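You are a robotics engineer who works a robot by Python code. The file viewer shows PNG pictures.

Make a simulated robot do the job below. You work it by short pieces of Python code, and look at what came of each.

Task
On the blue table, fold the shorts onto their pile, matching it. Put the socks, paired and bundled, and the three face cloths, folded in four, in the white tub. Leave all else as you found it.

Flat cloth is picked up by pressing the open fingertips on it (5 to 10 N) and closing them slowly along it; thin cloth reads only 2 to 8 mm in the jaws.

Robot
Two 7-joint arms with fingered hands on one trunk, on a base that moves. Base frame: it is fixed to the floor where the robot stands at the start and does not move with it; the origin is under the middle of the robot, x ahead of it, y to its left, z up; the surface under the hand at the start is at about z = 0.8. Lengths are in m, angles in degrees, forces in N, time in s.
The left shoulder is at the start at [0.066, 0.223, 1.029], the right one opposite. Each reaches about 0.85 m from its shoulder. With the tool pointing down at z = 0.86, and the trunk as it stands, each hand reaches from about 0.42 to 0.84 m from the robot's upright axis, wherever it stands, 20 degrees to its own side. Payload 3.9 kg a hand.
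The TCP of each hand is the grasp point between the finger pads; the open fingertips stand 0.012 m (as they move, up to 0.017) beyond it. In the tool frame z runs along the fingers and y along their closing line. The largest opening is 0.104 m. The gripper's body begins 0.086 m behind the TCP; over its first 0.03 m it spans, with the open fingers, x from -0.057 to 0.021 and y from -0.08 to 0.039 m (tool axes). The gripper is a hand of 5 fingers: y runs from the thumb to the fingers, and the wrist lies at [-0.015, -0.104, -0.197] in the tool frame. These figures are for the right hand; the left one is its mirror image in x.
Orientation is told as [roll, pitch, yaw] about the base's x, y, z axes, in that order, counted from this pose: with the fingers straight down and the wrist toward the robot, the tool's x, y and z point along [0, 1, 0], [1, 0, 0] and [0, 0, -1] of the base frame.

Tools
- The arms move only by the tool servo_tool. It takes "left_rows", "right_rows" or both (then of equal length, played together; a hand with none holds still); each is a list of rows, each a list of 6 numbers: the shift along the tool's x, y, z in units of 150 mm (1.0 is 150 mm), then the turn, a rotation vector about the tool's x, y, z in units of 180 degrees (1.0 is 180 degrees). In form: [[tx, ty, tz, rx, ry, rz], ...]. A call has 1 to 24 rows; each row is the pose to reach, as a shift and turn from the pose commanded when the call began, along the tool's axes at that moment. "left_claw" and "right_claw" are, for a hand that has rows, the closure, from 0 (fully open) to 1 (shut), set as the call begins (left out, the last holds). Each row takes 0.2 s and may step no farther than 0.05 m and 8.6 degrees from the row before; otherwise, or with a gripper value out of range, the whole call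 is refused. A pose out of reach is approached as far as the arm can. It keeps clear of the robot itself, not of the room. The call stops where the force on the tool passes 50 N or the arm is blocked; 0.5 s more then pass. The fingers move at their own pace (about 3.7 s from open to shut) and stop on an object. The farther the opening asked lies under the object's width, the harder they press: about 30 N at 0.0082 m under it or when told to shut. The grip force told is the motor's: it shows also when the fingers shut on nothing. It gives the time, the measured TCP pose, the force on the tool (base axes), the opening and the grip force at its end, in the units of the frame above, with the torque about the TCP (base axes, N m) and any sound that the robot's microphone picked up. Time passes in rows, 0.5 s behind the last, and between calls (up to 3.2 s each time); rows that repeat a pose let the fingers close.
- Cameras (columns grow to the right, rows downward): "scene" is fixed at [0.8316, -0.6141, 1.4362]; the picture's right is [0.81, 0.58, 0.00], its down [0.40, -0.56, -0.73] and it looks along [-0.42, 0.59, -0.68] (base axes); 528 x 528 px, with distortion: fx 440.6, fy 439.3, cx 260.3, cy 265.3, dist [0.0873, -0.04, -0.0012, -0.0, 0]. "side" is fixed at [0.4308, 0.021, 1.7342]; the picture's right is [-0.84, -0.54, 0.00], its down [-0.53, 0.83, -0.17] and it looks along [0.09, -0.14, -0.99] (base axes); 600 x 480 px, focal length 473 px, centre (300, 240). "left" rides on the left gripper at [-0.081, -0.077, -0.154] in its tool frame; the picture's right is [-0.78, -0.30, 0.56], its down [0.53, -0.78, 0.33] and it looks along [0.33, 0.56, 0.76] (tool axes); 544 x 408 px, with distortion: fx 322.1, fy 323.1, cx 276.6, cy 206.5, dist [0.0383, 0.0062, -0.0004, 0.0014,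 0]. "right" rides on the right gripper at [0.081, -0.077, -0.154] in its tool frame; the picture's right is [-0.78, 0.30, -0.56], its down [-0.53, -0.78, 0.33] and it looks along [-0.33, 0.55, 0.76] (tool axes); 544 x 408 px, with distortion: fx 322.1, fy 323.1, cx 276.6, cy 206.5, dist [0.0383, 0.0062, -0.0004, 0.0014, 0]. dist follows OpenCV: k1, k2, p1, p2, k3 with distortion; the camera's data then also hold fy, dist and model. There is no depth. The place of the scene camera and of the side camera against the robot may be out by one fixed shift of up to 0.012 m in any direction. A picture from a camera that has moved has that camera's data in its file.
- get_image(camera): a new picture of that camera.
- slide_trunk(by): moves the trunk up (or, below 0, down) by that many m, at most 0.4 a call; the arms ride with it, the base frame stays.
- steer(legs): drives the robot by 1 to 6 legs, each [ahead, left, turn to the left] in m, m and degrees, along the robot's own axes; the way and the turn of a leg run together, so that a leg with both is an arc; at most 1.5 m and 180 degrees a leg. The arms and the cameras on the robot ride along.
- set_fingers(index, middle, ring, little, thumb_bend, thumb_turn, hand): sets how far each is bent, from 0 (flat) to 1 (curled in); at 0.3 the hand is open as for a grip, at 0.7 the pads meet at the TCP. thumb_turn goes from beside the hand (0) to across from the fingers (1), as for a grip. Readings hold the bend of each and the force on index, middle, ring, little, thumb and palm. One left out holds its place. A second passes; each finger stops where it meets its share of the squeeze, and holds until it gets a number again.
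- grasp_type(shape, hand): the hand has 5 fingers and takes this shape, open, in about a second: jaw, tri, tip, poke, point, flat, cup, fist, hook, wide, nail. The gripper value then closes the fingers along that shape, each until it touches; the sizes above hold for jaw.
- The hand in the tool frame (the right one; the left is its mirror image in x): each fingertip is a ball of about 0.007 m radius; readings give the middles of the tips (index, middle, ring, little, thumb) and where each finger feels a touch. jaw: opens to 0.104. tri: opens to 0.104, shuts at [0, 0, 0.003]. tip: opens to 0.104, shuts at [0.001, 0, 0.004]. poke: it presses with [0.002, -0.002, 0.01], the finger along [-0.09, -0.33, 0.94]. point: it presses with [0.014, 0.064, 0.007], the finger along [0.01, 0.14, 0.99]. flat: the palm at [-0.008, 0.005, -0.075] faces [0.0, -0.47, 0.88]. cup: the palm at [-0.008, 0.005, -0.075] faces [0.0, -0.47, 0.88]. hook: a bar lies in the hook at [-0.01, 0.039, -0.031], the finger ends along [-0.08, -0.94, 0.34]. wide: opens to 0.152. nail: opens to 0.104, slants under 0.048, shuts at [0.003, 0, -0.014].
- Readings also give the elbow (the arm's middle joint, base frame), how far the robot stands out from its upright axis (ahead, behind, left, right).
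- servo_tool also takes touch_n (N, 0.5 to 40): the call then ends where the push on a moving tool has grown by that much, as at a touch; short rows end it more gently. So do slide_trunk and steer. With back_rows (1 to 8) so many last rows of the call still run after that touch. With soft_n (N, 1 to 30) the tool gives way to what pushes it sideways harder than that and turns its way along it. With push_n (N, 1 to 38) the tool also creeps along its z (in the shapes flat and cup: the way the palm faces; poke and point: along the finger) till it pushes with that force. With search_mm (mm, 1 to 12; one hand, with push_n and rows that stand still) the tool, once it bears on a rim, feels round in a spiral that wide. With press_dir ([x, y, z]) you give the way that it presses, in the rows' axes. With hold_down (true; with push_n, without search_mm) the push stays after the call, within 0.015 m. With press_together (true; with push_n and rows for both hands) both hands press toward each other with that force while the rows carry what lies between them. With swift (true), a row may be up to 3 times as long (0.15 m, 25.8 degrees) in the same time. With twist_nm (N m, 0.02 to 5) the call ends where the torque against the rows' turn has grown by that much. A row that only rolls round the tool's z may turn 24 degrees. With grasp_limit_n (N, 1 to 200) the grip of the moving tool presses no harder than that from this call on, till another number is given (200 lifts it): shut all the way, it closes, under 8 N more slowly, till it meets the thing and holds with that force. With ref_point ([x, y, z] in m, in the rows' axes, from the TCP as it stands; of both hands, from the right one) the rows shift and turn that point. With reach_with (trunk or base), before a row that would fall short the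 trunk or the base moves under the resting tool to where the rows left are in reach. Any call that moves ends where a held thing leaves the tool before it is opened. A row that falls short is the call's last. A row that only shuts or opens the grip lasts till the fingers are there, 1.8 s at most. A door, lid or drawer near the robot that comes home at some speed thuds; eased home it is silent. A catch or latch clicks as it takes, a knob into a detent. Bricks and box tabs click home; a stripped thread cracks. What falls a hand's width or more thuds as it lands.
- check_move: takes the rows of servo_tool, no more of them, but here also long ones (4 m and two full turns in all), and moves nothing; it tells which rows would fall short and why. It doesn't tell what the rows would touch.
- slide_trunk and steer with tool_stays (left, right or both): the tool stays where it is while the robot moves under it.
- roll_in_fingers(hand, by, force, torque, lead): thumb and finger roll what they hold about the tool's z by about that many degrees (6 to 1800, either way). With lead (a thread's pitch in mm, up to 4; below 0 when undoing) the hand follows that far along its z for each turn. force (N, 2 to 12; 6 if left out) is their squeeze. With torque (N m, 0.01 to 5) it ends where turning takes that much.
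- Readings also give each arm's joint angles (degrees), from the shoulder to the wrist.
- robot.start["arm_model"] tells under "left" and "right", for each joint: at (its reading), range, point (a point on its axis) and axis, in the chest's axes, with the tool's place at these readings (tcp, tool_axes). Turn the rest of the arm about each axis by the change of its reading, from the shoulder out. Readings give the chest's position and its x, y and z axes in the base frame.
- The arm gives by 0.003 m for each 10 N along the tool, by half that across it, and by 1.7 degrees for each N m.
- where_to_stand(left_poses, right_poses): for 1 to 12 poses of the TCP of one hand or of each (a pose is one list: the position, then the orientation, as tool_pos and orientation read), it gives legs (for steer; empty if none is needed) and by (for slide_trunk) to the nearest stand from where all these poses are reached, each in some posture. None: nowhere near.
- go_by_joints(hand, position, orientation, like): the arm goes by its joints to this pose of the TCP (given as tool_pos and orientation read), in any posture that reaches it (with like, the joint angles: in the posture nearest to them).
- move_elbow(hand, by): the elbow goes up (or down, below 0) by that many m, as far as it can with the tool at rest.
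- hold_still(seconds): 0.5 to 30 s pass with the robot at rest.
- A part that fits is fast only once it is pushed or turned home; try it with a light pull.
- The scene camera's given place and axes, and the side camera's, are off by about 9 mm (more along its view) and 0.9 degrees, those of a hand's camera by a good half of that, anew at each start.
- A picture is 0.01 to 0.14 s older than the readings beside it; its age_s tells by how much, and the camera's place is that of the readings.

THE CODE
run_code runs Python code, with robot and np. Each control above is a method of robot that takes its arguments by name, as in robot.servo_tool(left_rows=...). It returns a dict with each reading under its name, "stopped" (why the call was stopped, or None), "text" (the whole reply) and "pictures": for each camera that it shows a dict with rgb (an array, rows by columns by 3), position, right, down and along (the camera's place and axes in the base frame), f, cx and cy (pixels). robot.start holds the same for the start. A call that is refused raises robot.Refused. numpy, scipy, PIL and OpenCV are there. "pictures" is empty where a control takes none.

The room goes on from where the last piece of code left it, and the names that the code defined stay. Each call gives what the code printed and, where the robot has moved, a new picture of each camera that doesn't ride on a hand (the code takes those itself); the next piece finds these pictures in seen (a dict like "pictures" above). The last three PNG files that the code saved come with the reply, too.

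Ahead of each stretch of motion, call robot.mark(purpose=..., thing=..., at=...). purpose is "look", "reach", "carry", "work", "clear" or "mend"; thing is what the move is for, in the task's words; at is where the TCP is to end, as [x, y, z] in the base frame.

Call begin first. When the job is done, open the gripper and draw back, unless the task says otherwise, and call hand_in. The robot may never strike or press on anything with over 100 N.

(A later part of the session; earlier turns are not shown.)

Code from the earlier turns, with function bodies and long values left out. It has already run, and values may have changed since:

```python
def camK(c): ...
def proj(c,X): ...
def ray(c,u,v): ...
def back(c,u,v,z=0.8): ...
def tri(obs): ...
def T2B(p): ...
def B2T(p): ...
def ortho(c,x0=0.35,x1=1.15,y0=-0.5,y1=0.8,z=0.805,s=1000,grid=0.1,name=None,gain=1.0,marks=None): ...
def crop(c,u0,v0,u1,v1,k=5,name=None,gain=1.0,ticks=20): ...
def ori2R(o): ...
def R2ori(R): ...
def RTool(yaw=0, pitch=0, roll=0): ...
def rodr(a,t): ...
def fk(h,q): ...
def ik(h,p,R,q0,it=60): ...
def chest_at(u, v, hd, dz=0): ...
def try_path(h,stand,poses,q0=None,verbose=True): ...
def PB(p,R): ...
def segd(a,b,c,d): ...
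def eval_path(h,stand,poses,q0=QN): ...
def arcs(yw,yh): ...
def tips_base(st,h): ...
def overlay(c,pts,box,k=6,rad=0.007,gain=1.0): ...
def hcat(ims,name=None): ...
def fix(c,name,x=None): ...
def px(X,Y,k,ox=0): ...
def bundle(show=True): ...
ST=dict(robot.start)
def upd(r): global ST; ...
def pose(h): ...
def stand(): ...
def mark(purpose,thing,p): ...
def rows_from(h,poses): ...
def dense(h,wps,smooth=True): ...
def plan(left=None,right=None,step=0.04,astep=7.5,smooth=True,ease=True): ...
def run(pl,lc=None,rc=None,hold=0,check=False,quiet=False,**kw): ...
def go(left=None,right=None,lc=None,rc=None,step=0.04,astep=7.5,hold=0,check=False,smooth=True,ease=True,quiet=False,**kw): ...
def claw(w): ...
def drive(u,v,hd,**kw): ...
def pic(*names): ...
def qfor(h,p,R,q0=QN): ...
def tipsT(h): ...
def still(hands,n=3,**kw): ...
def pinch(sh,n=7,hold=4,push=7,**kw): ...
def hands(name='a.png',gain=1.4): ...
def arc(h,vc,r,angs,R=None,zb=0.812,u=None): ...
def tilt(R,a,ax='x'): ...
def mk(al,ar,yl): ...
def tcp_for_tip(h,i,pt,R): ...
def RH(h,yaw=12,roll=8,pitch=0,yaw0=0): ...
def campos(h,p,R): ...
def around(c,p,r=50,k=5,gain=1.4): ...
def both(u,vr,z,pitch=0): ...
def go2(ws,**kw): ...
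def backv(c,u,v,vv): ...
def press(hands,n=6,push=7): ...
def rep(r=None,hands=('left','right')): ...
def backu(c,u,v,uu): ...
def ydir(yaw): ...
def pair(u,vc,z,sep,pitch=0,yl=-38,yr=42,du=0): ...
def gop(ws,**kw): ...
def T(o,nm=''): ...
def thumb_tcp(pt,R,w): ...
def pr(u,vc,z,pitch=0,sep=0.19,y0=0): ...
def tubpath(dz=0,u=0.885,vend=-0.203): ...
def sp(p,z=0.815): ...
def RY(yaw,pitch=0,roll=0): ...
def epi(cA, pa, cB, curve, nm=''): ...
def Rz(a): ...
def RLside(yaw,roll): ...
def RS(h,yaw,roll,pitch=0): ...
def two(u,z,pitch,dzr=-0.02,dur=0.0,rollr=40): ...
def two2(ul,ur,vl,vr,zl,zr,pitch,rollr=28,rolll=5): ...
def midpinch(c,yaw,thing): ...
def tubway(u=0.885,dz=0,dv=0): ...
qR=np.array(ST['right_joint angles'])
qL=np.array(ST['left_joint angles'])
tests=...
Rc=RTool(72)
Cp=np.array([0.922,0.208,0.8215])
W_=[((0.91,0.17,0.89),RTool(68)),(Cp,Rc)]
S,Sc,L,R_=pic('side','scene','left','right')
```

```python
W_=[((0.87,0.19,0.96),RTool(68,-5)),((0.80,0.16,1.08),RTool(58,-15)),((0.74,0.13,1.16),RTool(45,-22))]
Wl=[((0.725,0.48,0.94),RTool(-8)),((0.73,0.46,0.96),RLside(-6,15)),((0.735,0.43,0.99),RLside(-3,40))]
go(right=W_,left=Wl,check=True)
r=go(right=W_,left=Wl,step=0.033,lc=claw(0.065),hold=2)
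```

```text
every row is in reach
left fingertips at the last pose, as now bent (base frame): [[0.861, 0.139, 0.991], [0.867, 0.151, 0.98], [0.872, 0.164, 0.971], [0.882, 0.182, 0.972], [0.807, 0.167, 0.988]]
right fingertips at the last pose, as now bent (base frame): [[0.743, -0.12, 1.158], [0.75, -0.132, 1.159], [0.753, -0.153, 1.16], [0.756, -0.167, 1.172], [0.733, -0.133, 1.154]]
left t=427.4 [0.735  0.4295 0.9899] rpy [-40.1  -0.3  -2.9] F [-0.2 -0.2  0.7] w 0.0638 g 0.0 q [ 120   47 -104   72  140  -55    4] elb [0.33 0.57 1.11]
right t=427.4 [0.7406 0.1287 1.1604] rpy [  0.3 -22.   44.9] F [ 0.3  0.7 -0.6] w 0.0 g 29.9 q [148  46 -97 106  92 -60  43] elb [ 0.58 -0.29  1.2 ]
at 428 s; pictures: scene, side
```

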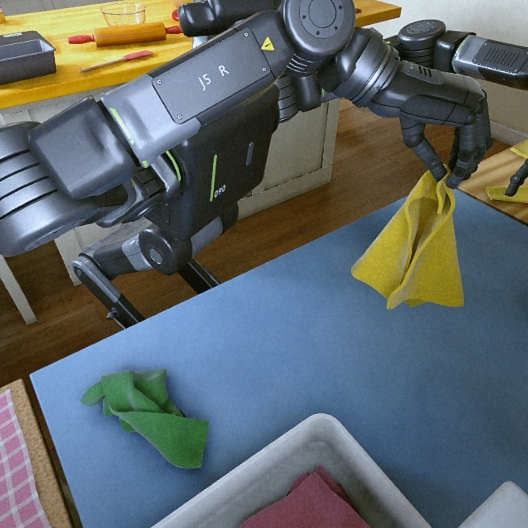

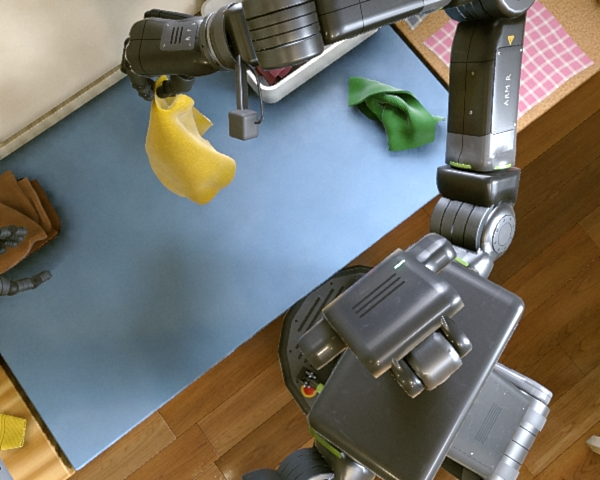

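```python
S,Sc,L,R_=pic('side','scene','left','right')
p=pose('right')[0]-[0,0,0.17]
hcat([around(Sc,p,110,4),around(S,p,100,4,1.1)],'a.png')
hcat([crop(L,0,0,544,408,2,gain=1.3).resize((900,675)),crop(R_,0,0,544,408,2,gain=1.3).resize((900,675))],'b.png')
```

```text
at 429 s; pictures: a.png, b.png
```

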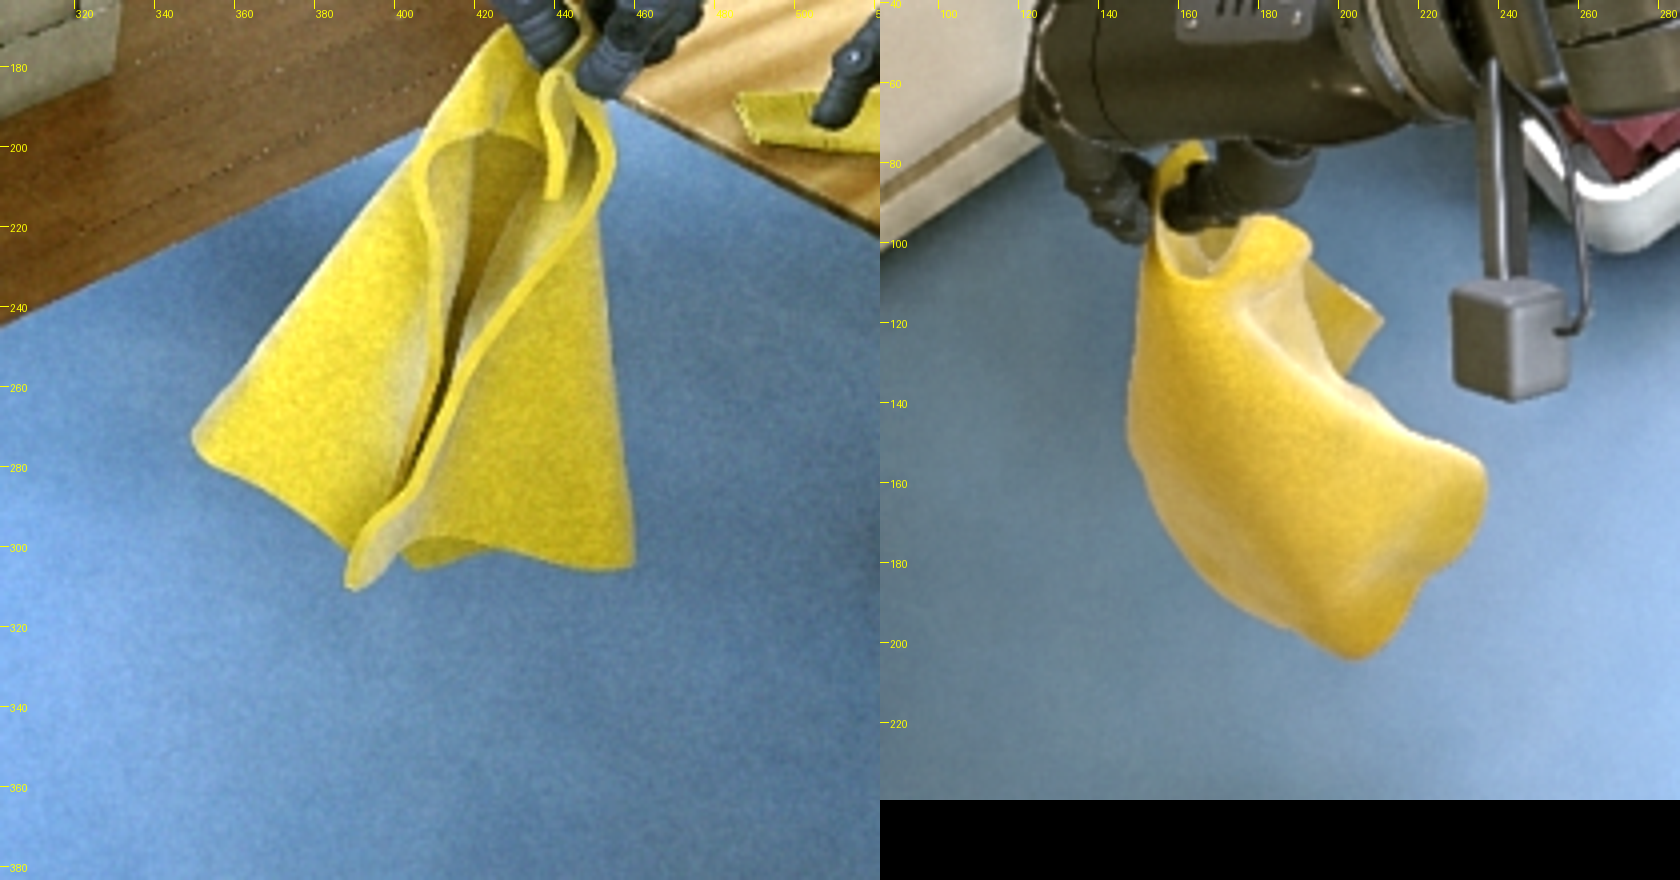

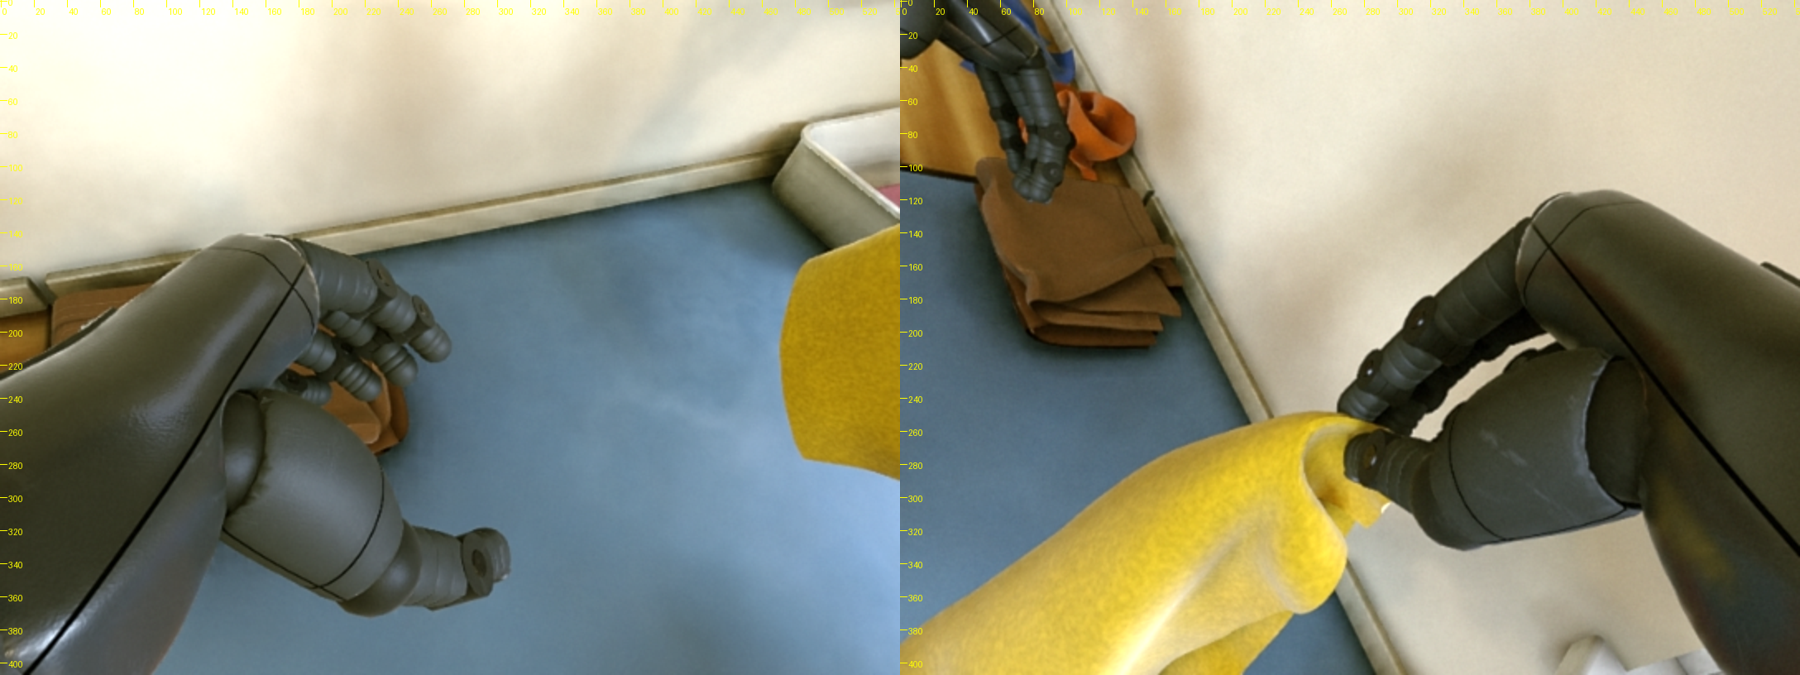

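```python
tcp=pose('right')[0];print(np.round(tcp,3))
for nm,o in [('D',[(Sc,389,310),(S,211,120)]),('near bulge',[(Sc,350,273),(S,237,162)]),('tip?',[(Sc,405,305),(S,204,204),(L,486,276)]),('far-left bulge',[(Sc,460,304),(S,148,148),(L,490,157)])]:
    x=T(o,nm);print('   rel',np.round(x-tcp,3))
```

```text
[0.741 0.129 1.16 ]
D [0.756 0.072 0.966] [[0.6, -0.0], [0.5, 0.1]]
   rel [ 0.016 -0.057 -0.195]
near bulge [0.669 0.082 0.964] [[0.4, -0.0], [0.3, 0.0]]
   rel [-0.071 -0.047 -0.197]
tip? [0.702 0.18  0.852] [[-7.9, 1.9], [-11.2, -5.2], [8.4, 10.6]]
   rel [-0.038  0.051 -0.308]
far-left bulge [0.794 0.182 0.948] [[0.5, -2.9], [1.0, -3.5], [-4.2, 5.1]]
   rel [ 0.053  0.054 -0.212]
at 429 s; pictures: none, as the robot has not moved
```

```python
def RC(yaw,pitch,roll): return RS('right',yaw,roll,pitch)
e=np.array([-0.707,0.707,0]);A0=np.array([0.86,0.05,0])
def along(s,z): return A0+e*s+[0,0,z]
Wa=[(along(-0.04,1.15),RC(49,-18,0)),(along(-0.075,1.118),RC(51,-14,0))]
Wb=[(along(-0.02,1.102),RC(51,-12,-4)),(along(0.06,1.07),RC(51,-9,-10)),(along(0.15,0.995),RC(51,-6,-16)),(along(0.235,0.915),RC(51,-3,-20)),(along(0.295,0.855),RC(51,0,-20))]
go(right=Wa+Wb,check=True)
mark('work','yellow face cloth',Wb[-1][0])
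r=go(right=Wa,step=0.03,hold=1)
r=go(right=Wb,step=0.028)
S,Sc,L,R_=pic('side','scene','left','right')
hcat([ortho(c_,0.55,0.95,-0.02,0.38,z=0.815,s=1600,grid=0.05,gain=1.1) for c_ in (S,Sc,L)],'a.png')
```

```text
every row is in reach
right fingertips at the last pose, as now bent (base frame): [[0.702, 0.03, 0.849], [0.712, 0.018, 0.854], [0.715, 0.002, 0.864], [0.721, -0.005, 0.881], [0.694, 0.016, 0.853]]
right t=434.7 [ 0.9129 -0.002   1.1184] rpy [  0.1 -14.   51.1] F [ 0.1  0.6 -0.2] w 0.0 g 29.6 q [133  49 -94  68 112 -66 -10] elb [ 0.61 -0.29  1.15]
right t=439.5 [0.653  0.258  0.8535] rpy [-20.3   0.1  50.9] F [0.3 0.6 0. ] w 0.0 g 29.7 q [ 126    7 -112  110   64  -70   73] elb [ 0.64 -0.05  1.16]
at 439 s; pictures: scene, side, a.png
```

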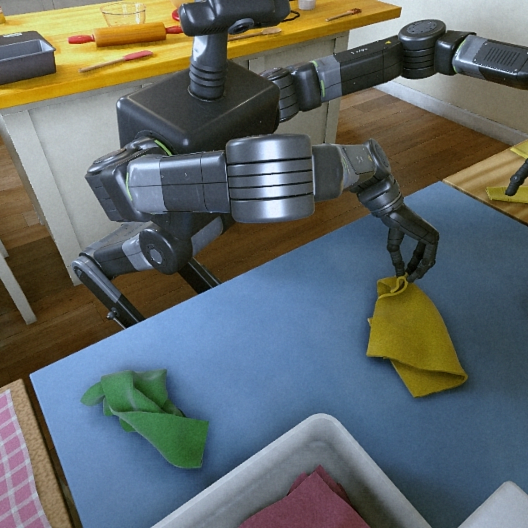

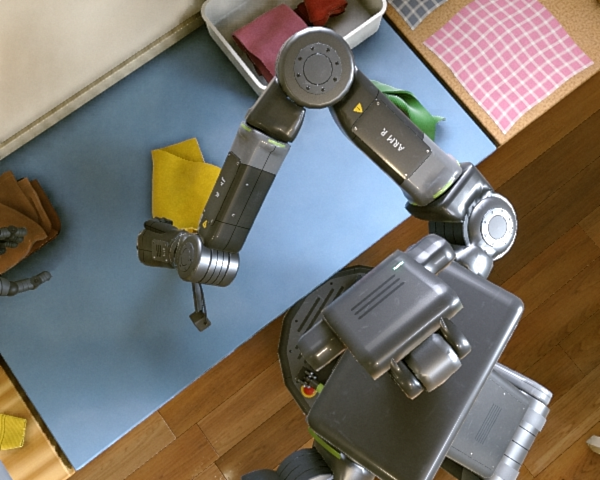

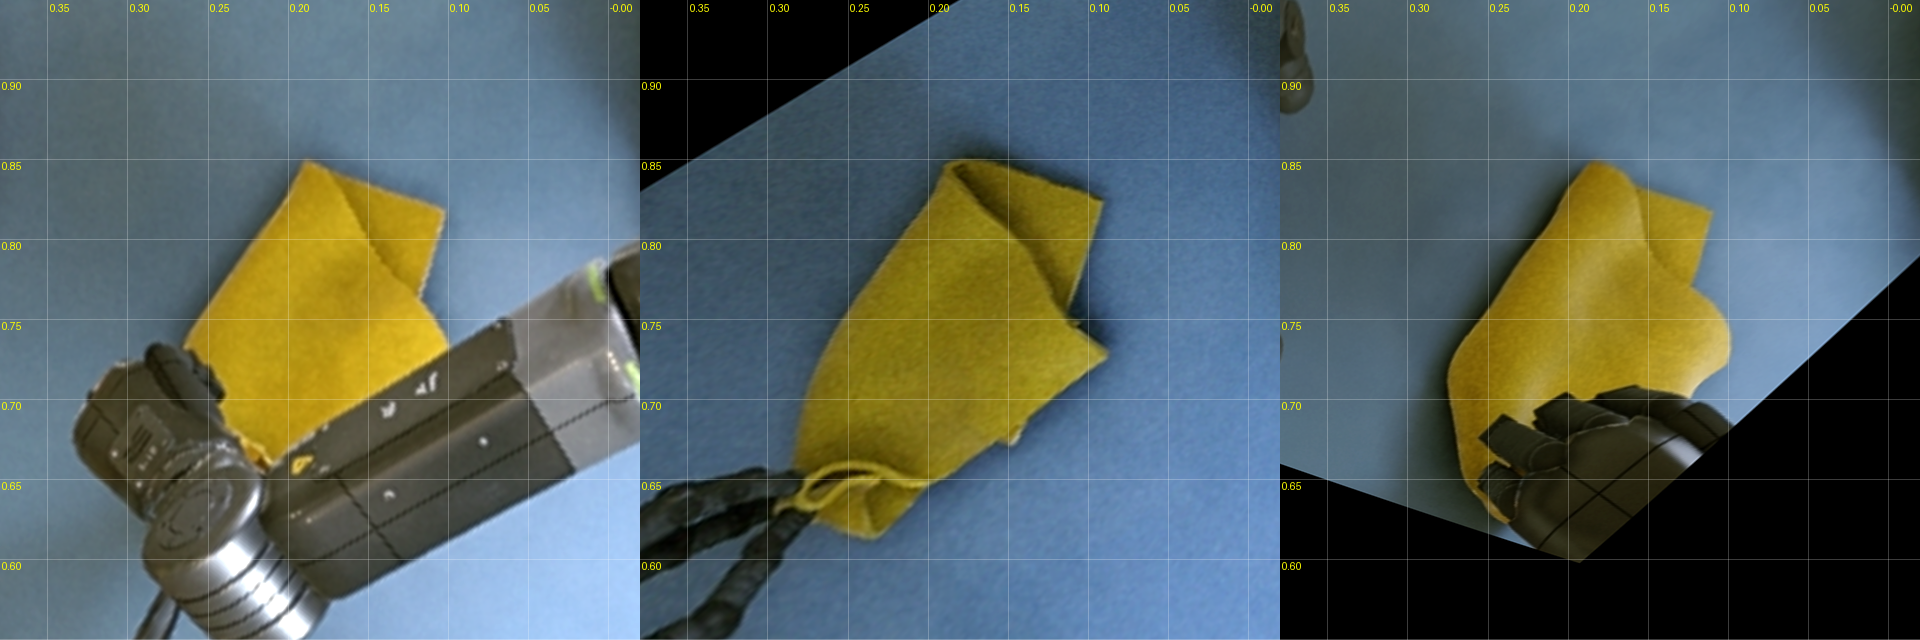

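```python
mark('clear','yellow face cloth',(0.70,0.02,0.93))
p0,Rr=pose('right')
r=go(right=[(p0+[0,0,0.002],Rr)],rc=claw(0.035),hold=1,quiet=True)
Wr=[((0.645,0.262,0.90),RC(48,0,-14)),((0.665,0.15,0.94),RC(38,-5,-4)),((0.69,0.0,0.93),RC(30,-10,0))]
Wl=[((0.733,0.43,0.988),RLside(-3,38)),((0.70,0.43,0.965),RLside(-5,20)),((0.65,0.40,0.93),RLside(-8,5))]
r=go(right=Wr,left=Wl,step=0.035,rc=claw(0.045),lc=claw(0.045))
S,Sc,L,R_=pic('side','scene','left','right')
p=np.array([0.72,0.18,0.82])
hcat([ortho(S,0.57,0.89,0.03,0.35,z=0.815,s=2400,grid=0.02,gain=1.1),around(Sc,p,75,5,1.3)],'a.png')
hcat([crop(L,244,0,544,300,3,gain=1.2),crop(R_,0,0,300,300,3,gain=1.2)],'b.png')
```

```text
left t=443.3 [0.6502 0.3989 0.9308] rpy [-5.   0.3 -8.1] F [ 0.1 -0.3  0.9] w 0.0445 g 0.1 q [ 140   51 -123  109  100  -47   28] elb [0.28 0.58 1.16]
right t=443.3 [ 0.6901 -0.001   0.9289] rpy [  0.2 -10.1  29.8] F [0.5 0.5 0. ] w 0.0429 g 0.0 q [ 137   71 -110  141   66  -67   67] elb [ 0.55 -0.38  1.1 ]
at 443 s; pictures: scene, side, a.png, b.png
```

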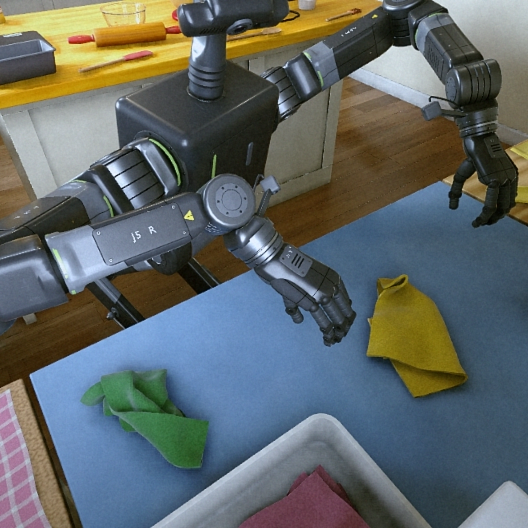

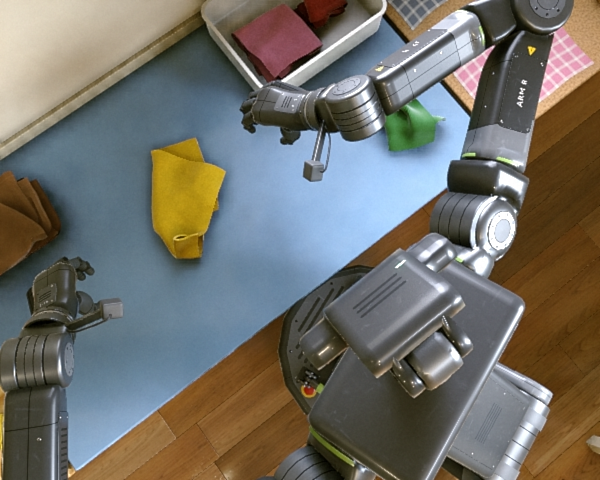

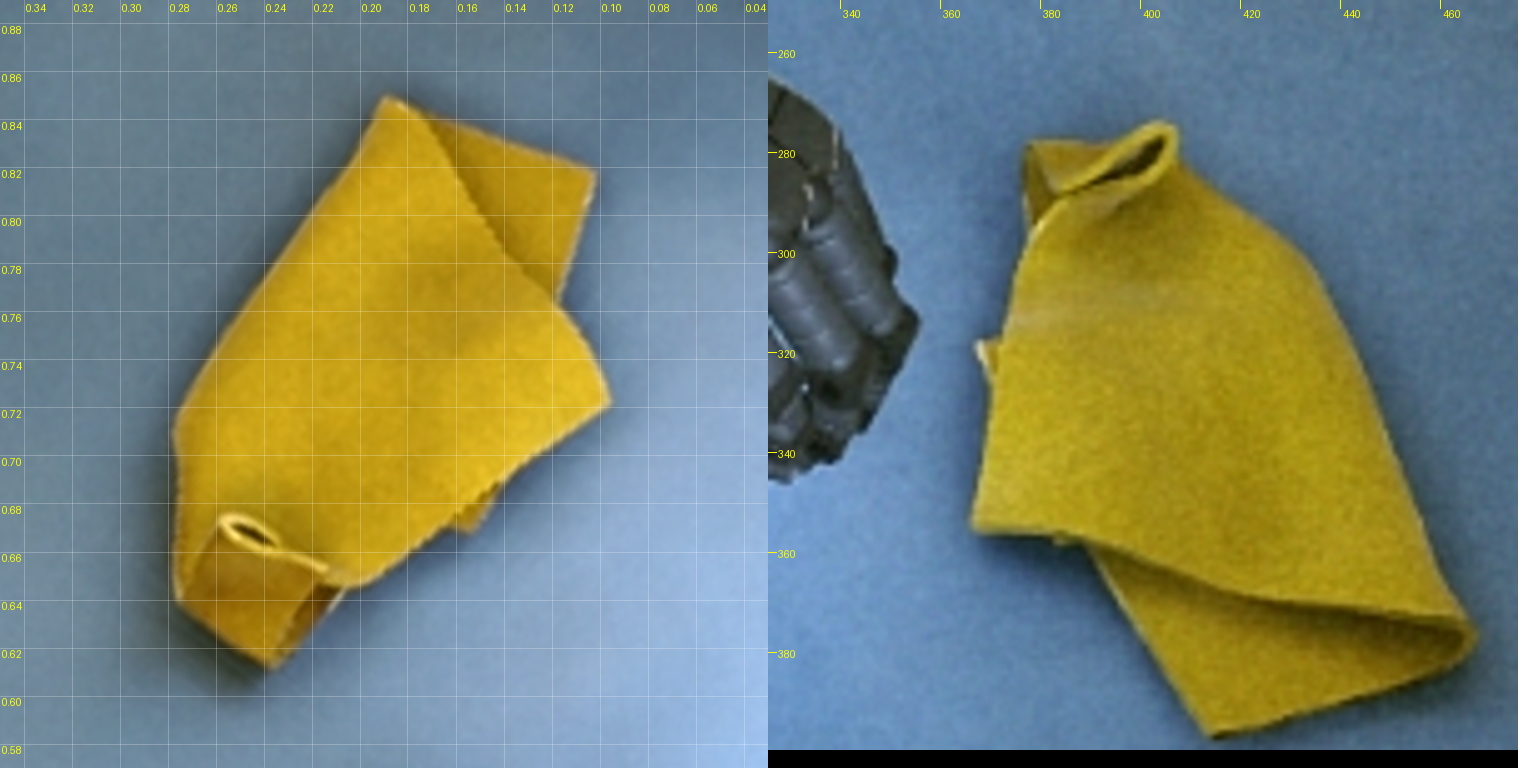

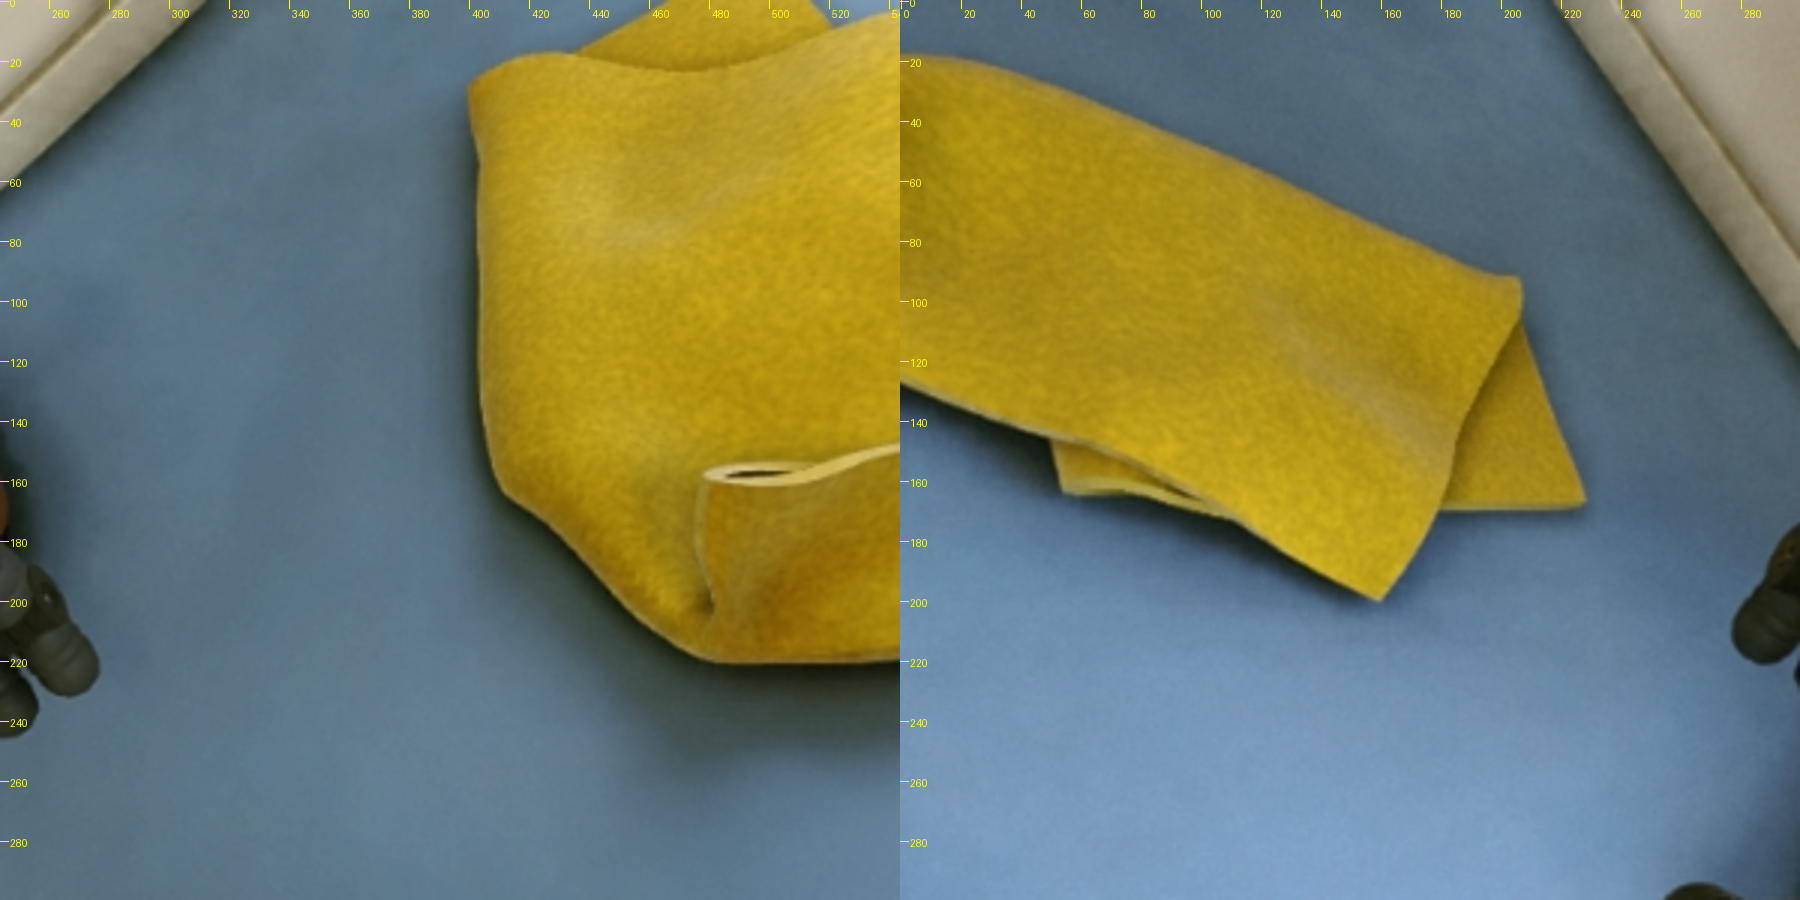

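```python
def sp2(u,v,z=0.815): return [float(a) for a in proj(S,T2B([u,v,z]))[0]]
T([(R_,160,200),(Sc,366.5,355),(S,*sp2(0.7225,0.0955))],'D')
T([(R_,228,167),(Sc,414,397),(S,*sp2(0.818,0.102))],'A')
T([(R_,54,163),(Sc,367.5,318),(S,*sp2(0.668,0.153))],'B hinge')
cd=[sp2(*a) for a in [(0.7225,0.0955),(0.708,0.117),(0.692,0.14),(0.672,0.162),(0.652,0.188),(0.645,0.203)]]
ad=[sp2(*a) for a in [(0.7225,0.0955),(0.745,0.106),(0.762,0.118),(0.785,0.142),(0.81,0.157),(0.838,0.173)]]
for pa in [(140,190),(120,177),(100,165),(80,154),(50,145),(20,134)]: epi(R_,pa,S,cd,'CD')
for pa in [(170,187),(180,169),(184,150),(192,130),(203,112)]: epi(R_,pa,S,ad,'AD')
crop(R_,30,110,240,220,8,name='a.png',gain=1.4)
```

```text
D [0.725 0.094 0.806] [[-0.1, -0.1], [0.5, 0.0], [0.4, 0.0]]
A [0.822 0.1   0.803] [[0.3, 0.4], [1.2, -0.1], [0.7, 0.3]]
B hinge [0.669 0.152 0.808] [[-0.0, -1.9], [0.1, 0.4], [0.6, 0.2]]
CD [0.716 0.11  0.804] err 0.1 [222.1 179.2]
CD [0.705 0.125 0.809] err 0.4 [219.2 187.3]
CD [0.694 0.138 0.812] err 0.1 [216.7 194.4]
CD [0.684 0.148 0.818] err 0.4 [215.1 200.7]
CD [0.672 0.163 0.812] err 0.3 [212.9 210.7]
CD [0.661 0.179 0.808] err 0.7 [210.1 220.1]
AD [0.742 0.102 0.806] err 0.0 [217.6 167.2]
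AD [0.763 0.116 0.806] err 0.0 [206.1 163.1]
AD [0.783 0.134 0.804] err 0.0 [193.2 161.5]
AD [0.804 0.152 0.809] err 0.0 [179.7 157.7]
AD [0.831 0.168 0.812] err 0.0 [165.  151.9]
at 443 s; pictures: a.png
```

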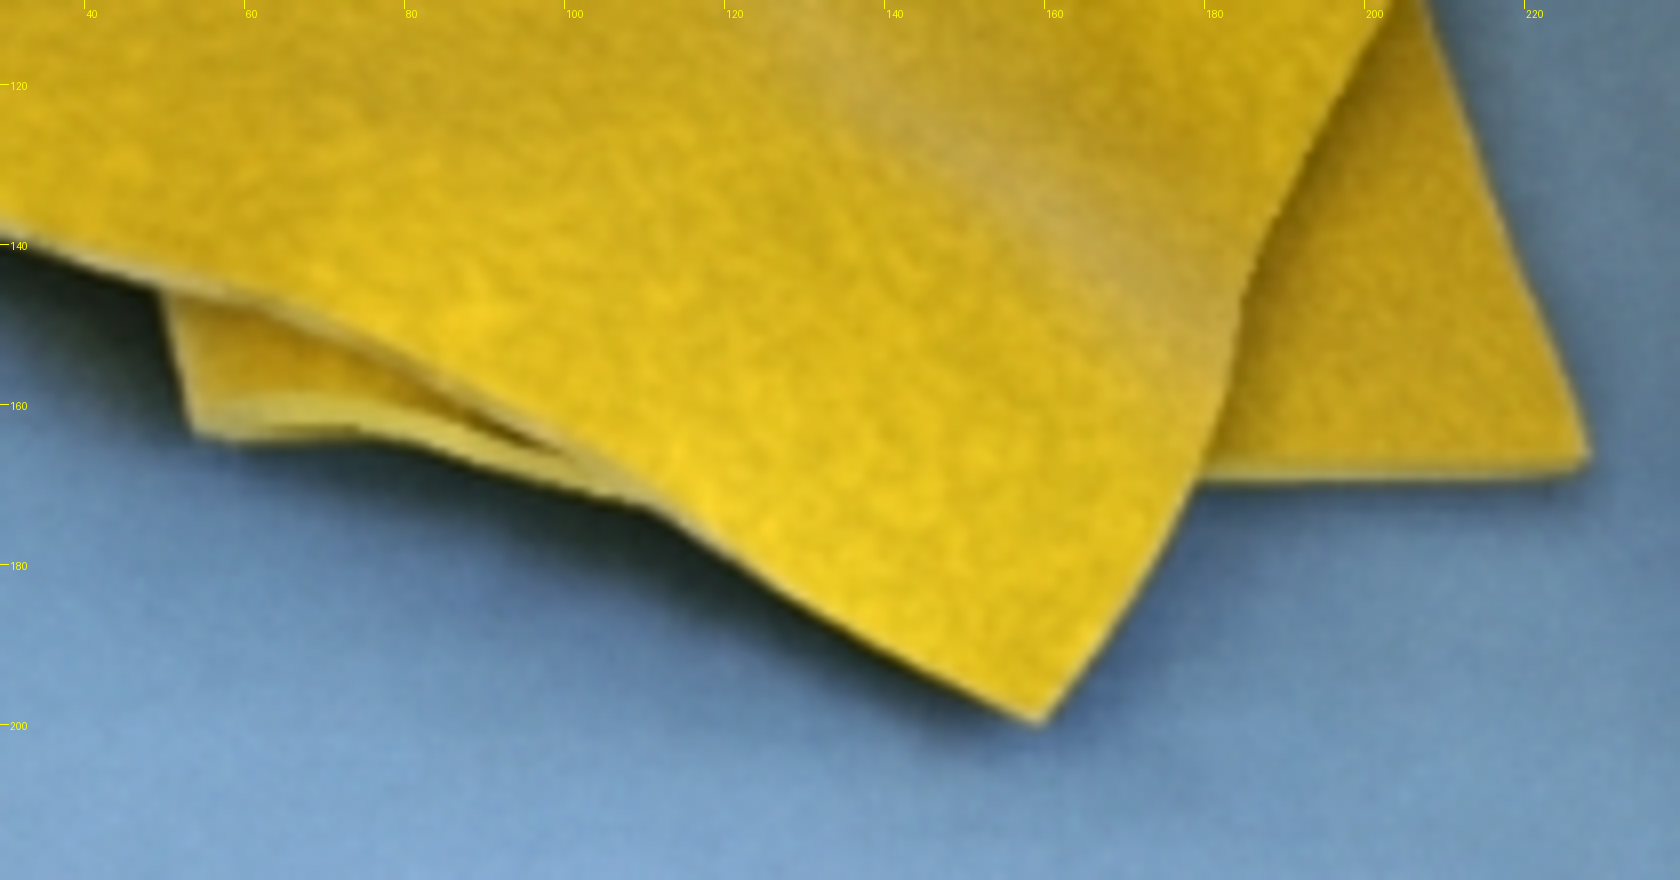

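```python
Rd=RTool(-19);Dp=np.array([0.7265,0.1138,0.82])
W_=[((0.715,0.08,0.885),RTool(-2)),(Dp,Rd)]
go(right=W_+[(Dp+[0.04,0.07,0.13],RTool(0)),((0.86,0.31,0.87),RTool(40))],check=True)
mark('reach','yellow face cloth',Dp-[0,0,0.006])
r=go(right=W_,step=0.03)
press(['right'],5,5)
pinch({'right':(0,0,0)},n=1,hold=1,push=5)
mark('work','yellow face cloth',(0.86,0.31,0.86))
r=go(right=[(Dp+[0.003,0.006,0.035],Rd)],step=0.02)
S,Sc,L,R_=pic('side','scene','left','right')
hcat([crop(R_,100,100,420,408,3,gain=1.2),crop(L,300,0,544,240,3,gain=1.2)],'a.png')
```

```text
every row is in reach
right fingertips at the last pose, as now bent (base frame): [[0.939, 0.019, 0.866], [0.945, 0.003, 0.866], [0.951, -0.012, 0.87], [0.958, -0.026, 0.882], [0.885, -0.007, 0.867]]
right t=445.4 [0.7254 0.1141 0.8203] rpy [ -0.3   0.3 -19.1] F [0.5 0.8 0.2] w 0.0429 g 0.1 q [ 120   25 -114  113   70  -91  126] elb [ 0.66 -0.15  1.12]
right t=446.8 [0.7261 0.1143 0.8133] rpy [ -0.2   0.1 -18.9] F [0.8 0.4 3.4] w 0.0441 g 0.1 q [ 119   25 -114  113   68  -91  127] elb [ 0.66 -0.15  1.12]
right t=449.7 [0.7259 0.1149 0.8124] rpy [ -0.2  -0.1 -19. ] F [1.4 1.4 5.2] w 0.0 g 29.9 q [ 119   25 -114  113   68  -91  127] elb [ 0.66 -0.15  1.12]
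right t=451.0 [0.7291 0.1185 0.853 ] rpy [ -0.3   0.1 -19. ] F [ 0.3  0.6 -0.5] w 0.0 g 29.9 q [ 122   25 -110  112   72  -93  123] elb [ 0.66 -0.15  1.13]
at 451 s; pictures: scene, side, a.png
```

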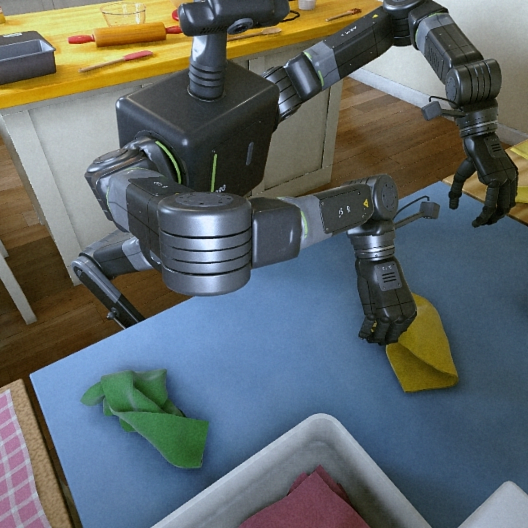

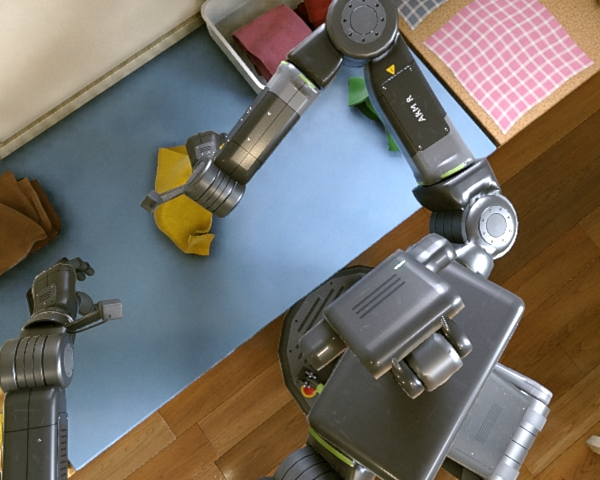

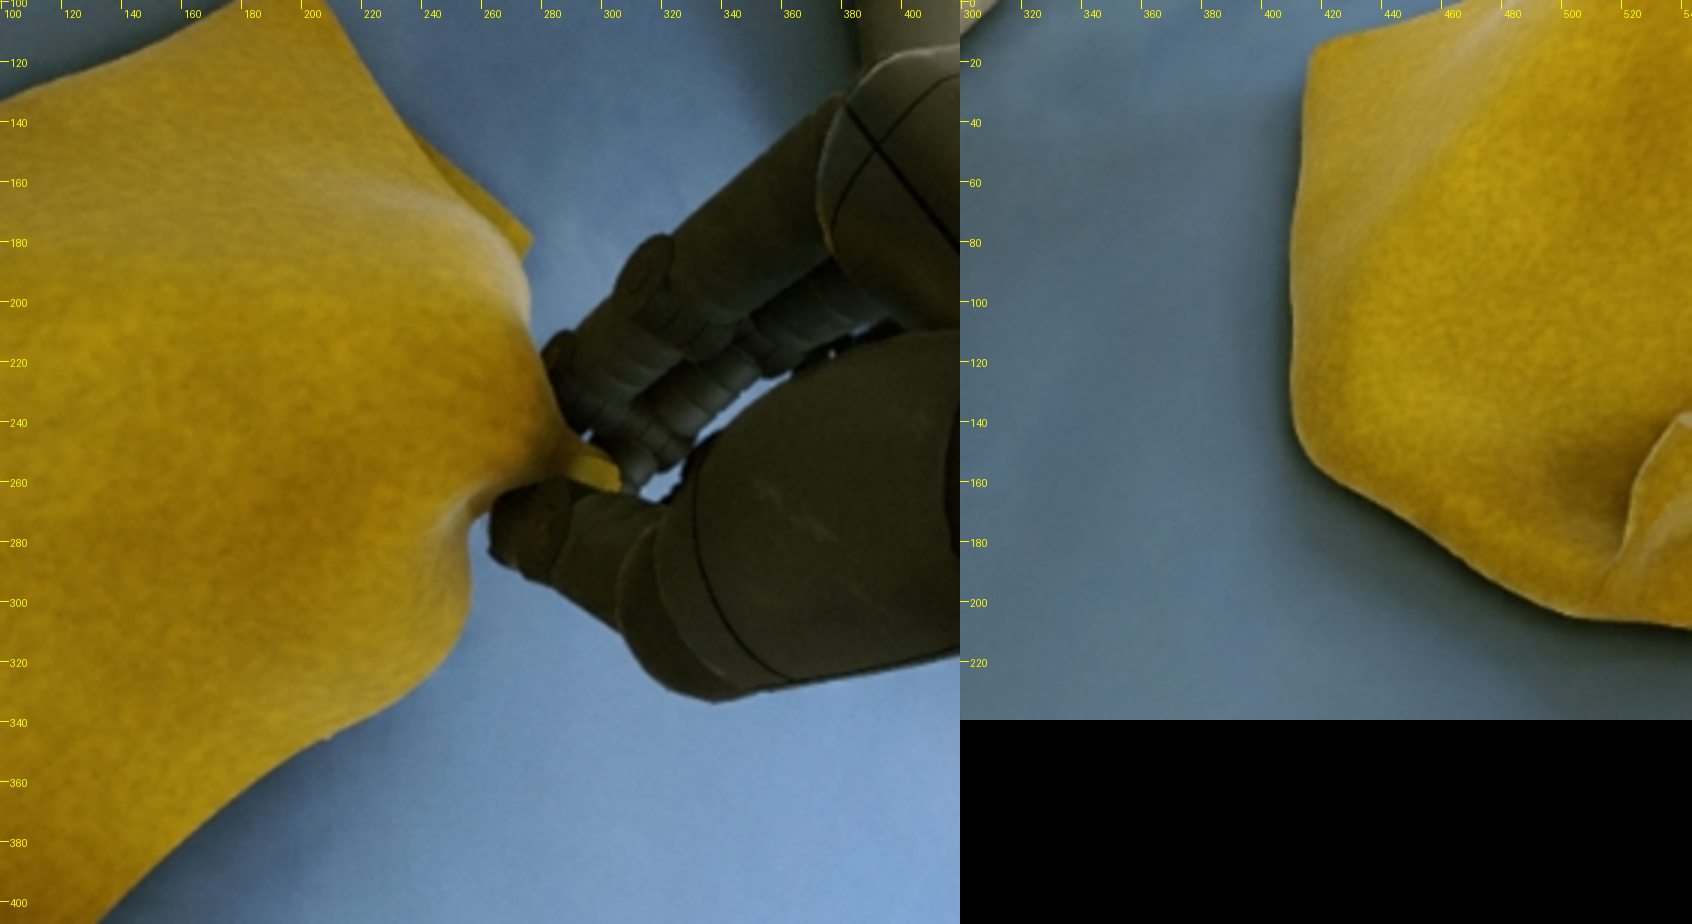

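```python
Wr=[((0.755,0.163,0.915),RTool(-8)),((0.79,0.226,0.937),RTool(8)),((0.826,0.288,0.912),RC(22,0,-8)),((0.848,0.326,0.868),RC(30,0,-14))]
Wl=[((0.65,0.42,0.935),RTool(-8)),((0.655,0.45,0.94),RTool(-8)),((0.66,0.48,0.94),RTool(-8)),((0.66,0.49,0.94),RTool(-8))]
go(right=Wr,left=Wl,check=True)
r=go(right=Wr,left=Wl,step=0.028)
S,Sc,L,R_=pic('side','scene','left','right')
hcat([ortho(c_,0.58,0.92,0.03,0.40,z=0.81,s=1700,grid=0.05,gain=1.1) for c_ in (S,Sc,R_)],'a.png')
```

```text
every row is in reach
left fingertips at the last pose, as now bent (base frame): [[0.809, 0.22, 0.936], [0.817, 0.235, 0.936], [0.827, 0.249, 0.939], [0.835, 0.261, 0.952], [0.759, 0.253, 0.937]]
right fingertips at the last pose, as now bent (base frame): [[0.912, 0.027, 0.863], [0.912, 0.01, 0.867], [0.912, -0.005, 0.875], [0.916, -0.017, 0.891], [0.897, 0.02, 0.866]]
left t=454.3 [0.6592 0.4897 0.9401] rpy [-0.2 -0.3 -8.1] F [ 0.  -0.3  0.8] w 0.0445 g 0.1 q [ 140   56 -123   99  104  -50   11] elb [0.26 0.59 1.15]
right t=454.3 [0.8474 0.3266 0.8696] rpy [-13.7  -0.3  30.1] F [0.7 0.4 0.1] w 0.0 g 29.9 q [ 110   -4 -102   52   68  -69   47] elb [0.64 0.01 1.08]
at 454 s; pictures: scene, side, a.png
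```

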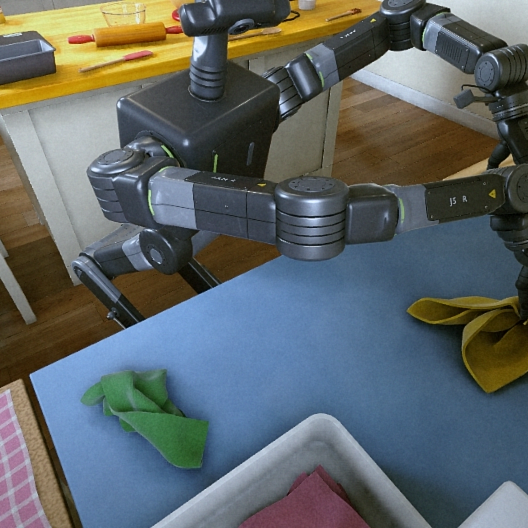

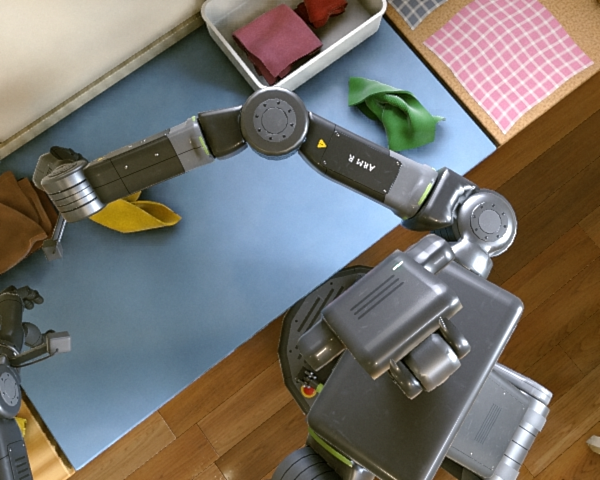

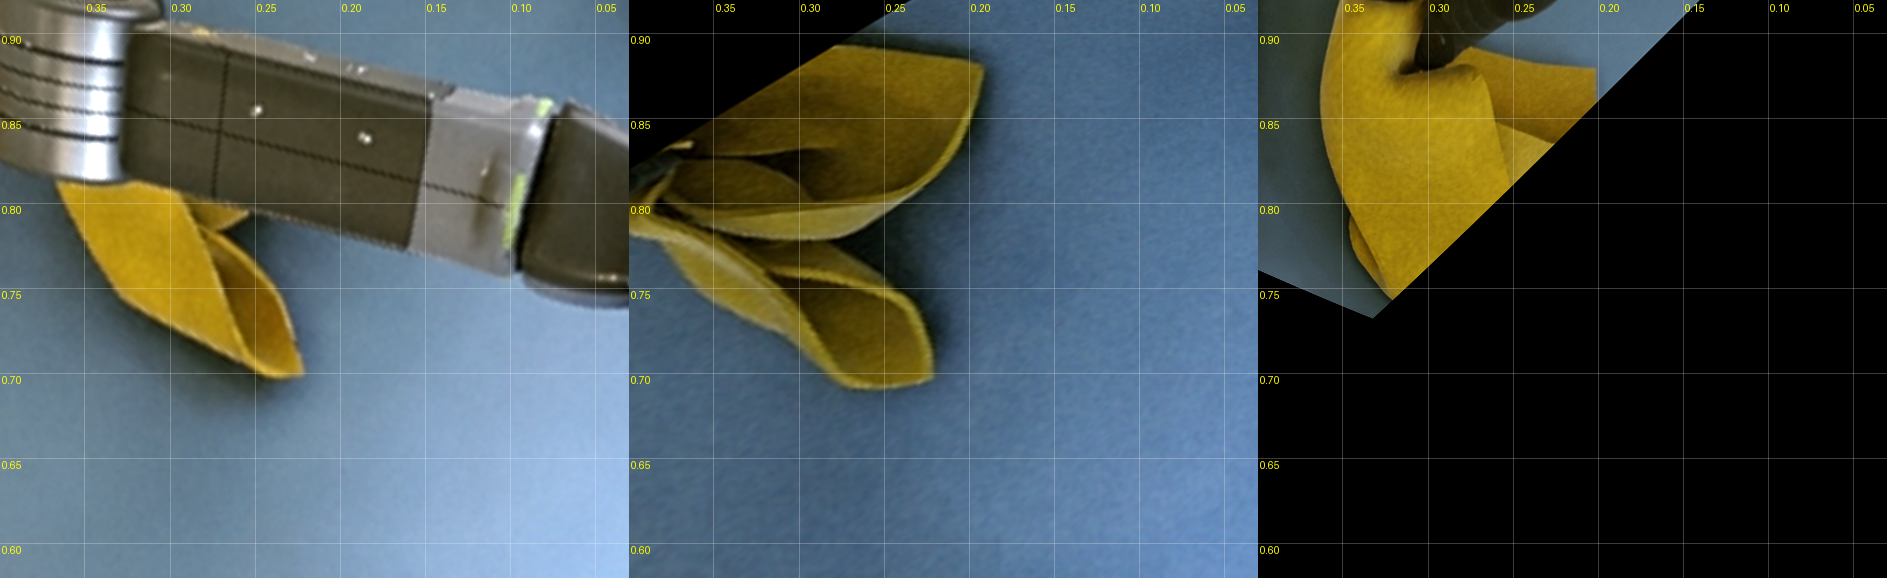

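```python
hcat([crop(Sc,390,260,528,410,6,gain=1.4),crop(R_,0,0,544,408,2,gain=1.4)],'a.png')
hcat([crop(L,244,0,544,300,3,gain=1.2),crop(S,40,130,210,260,6)],'b.png')
```

```text
at 454 s; pictures: a.png, b.png
```

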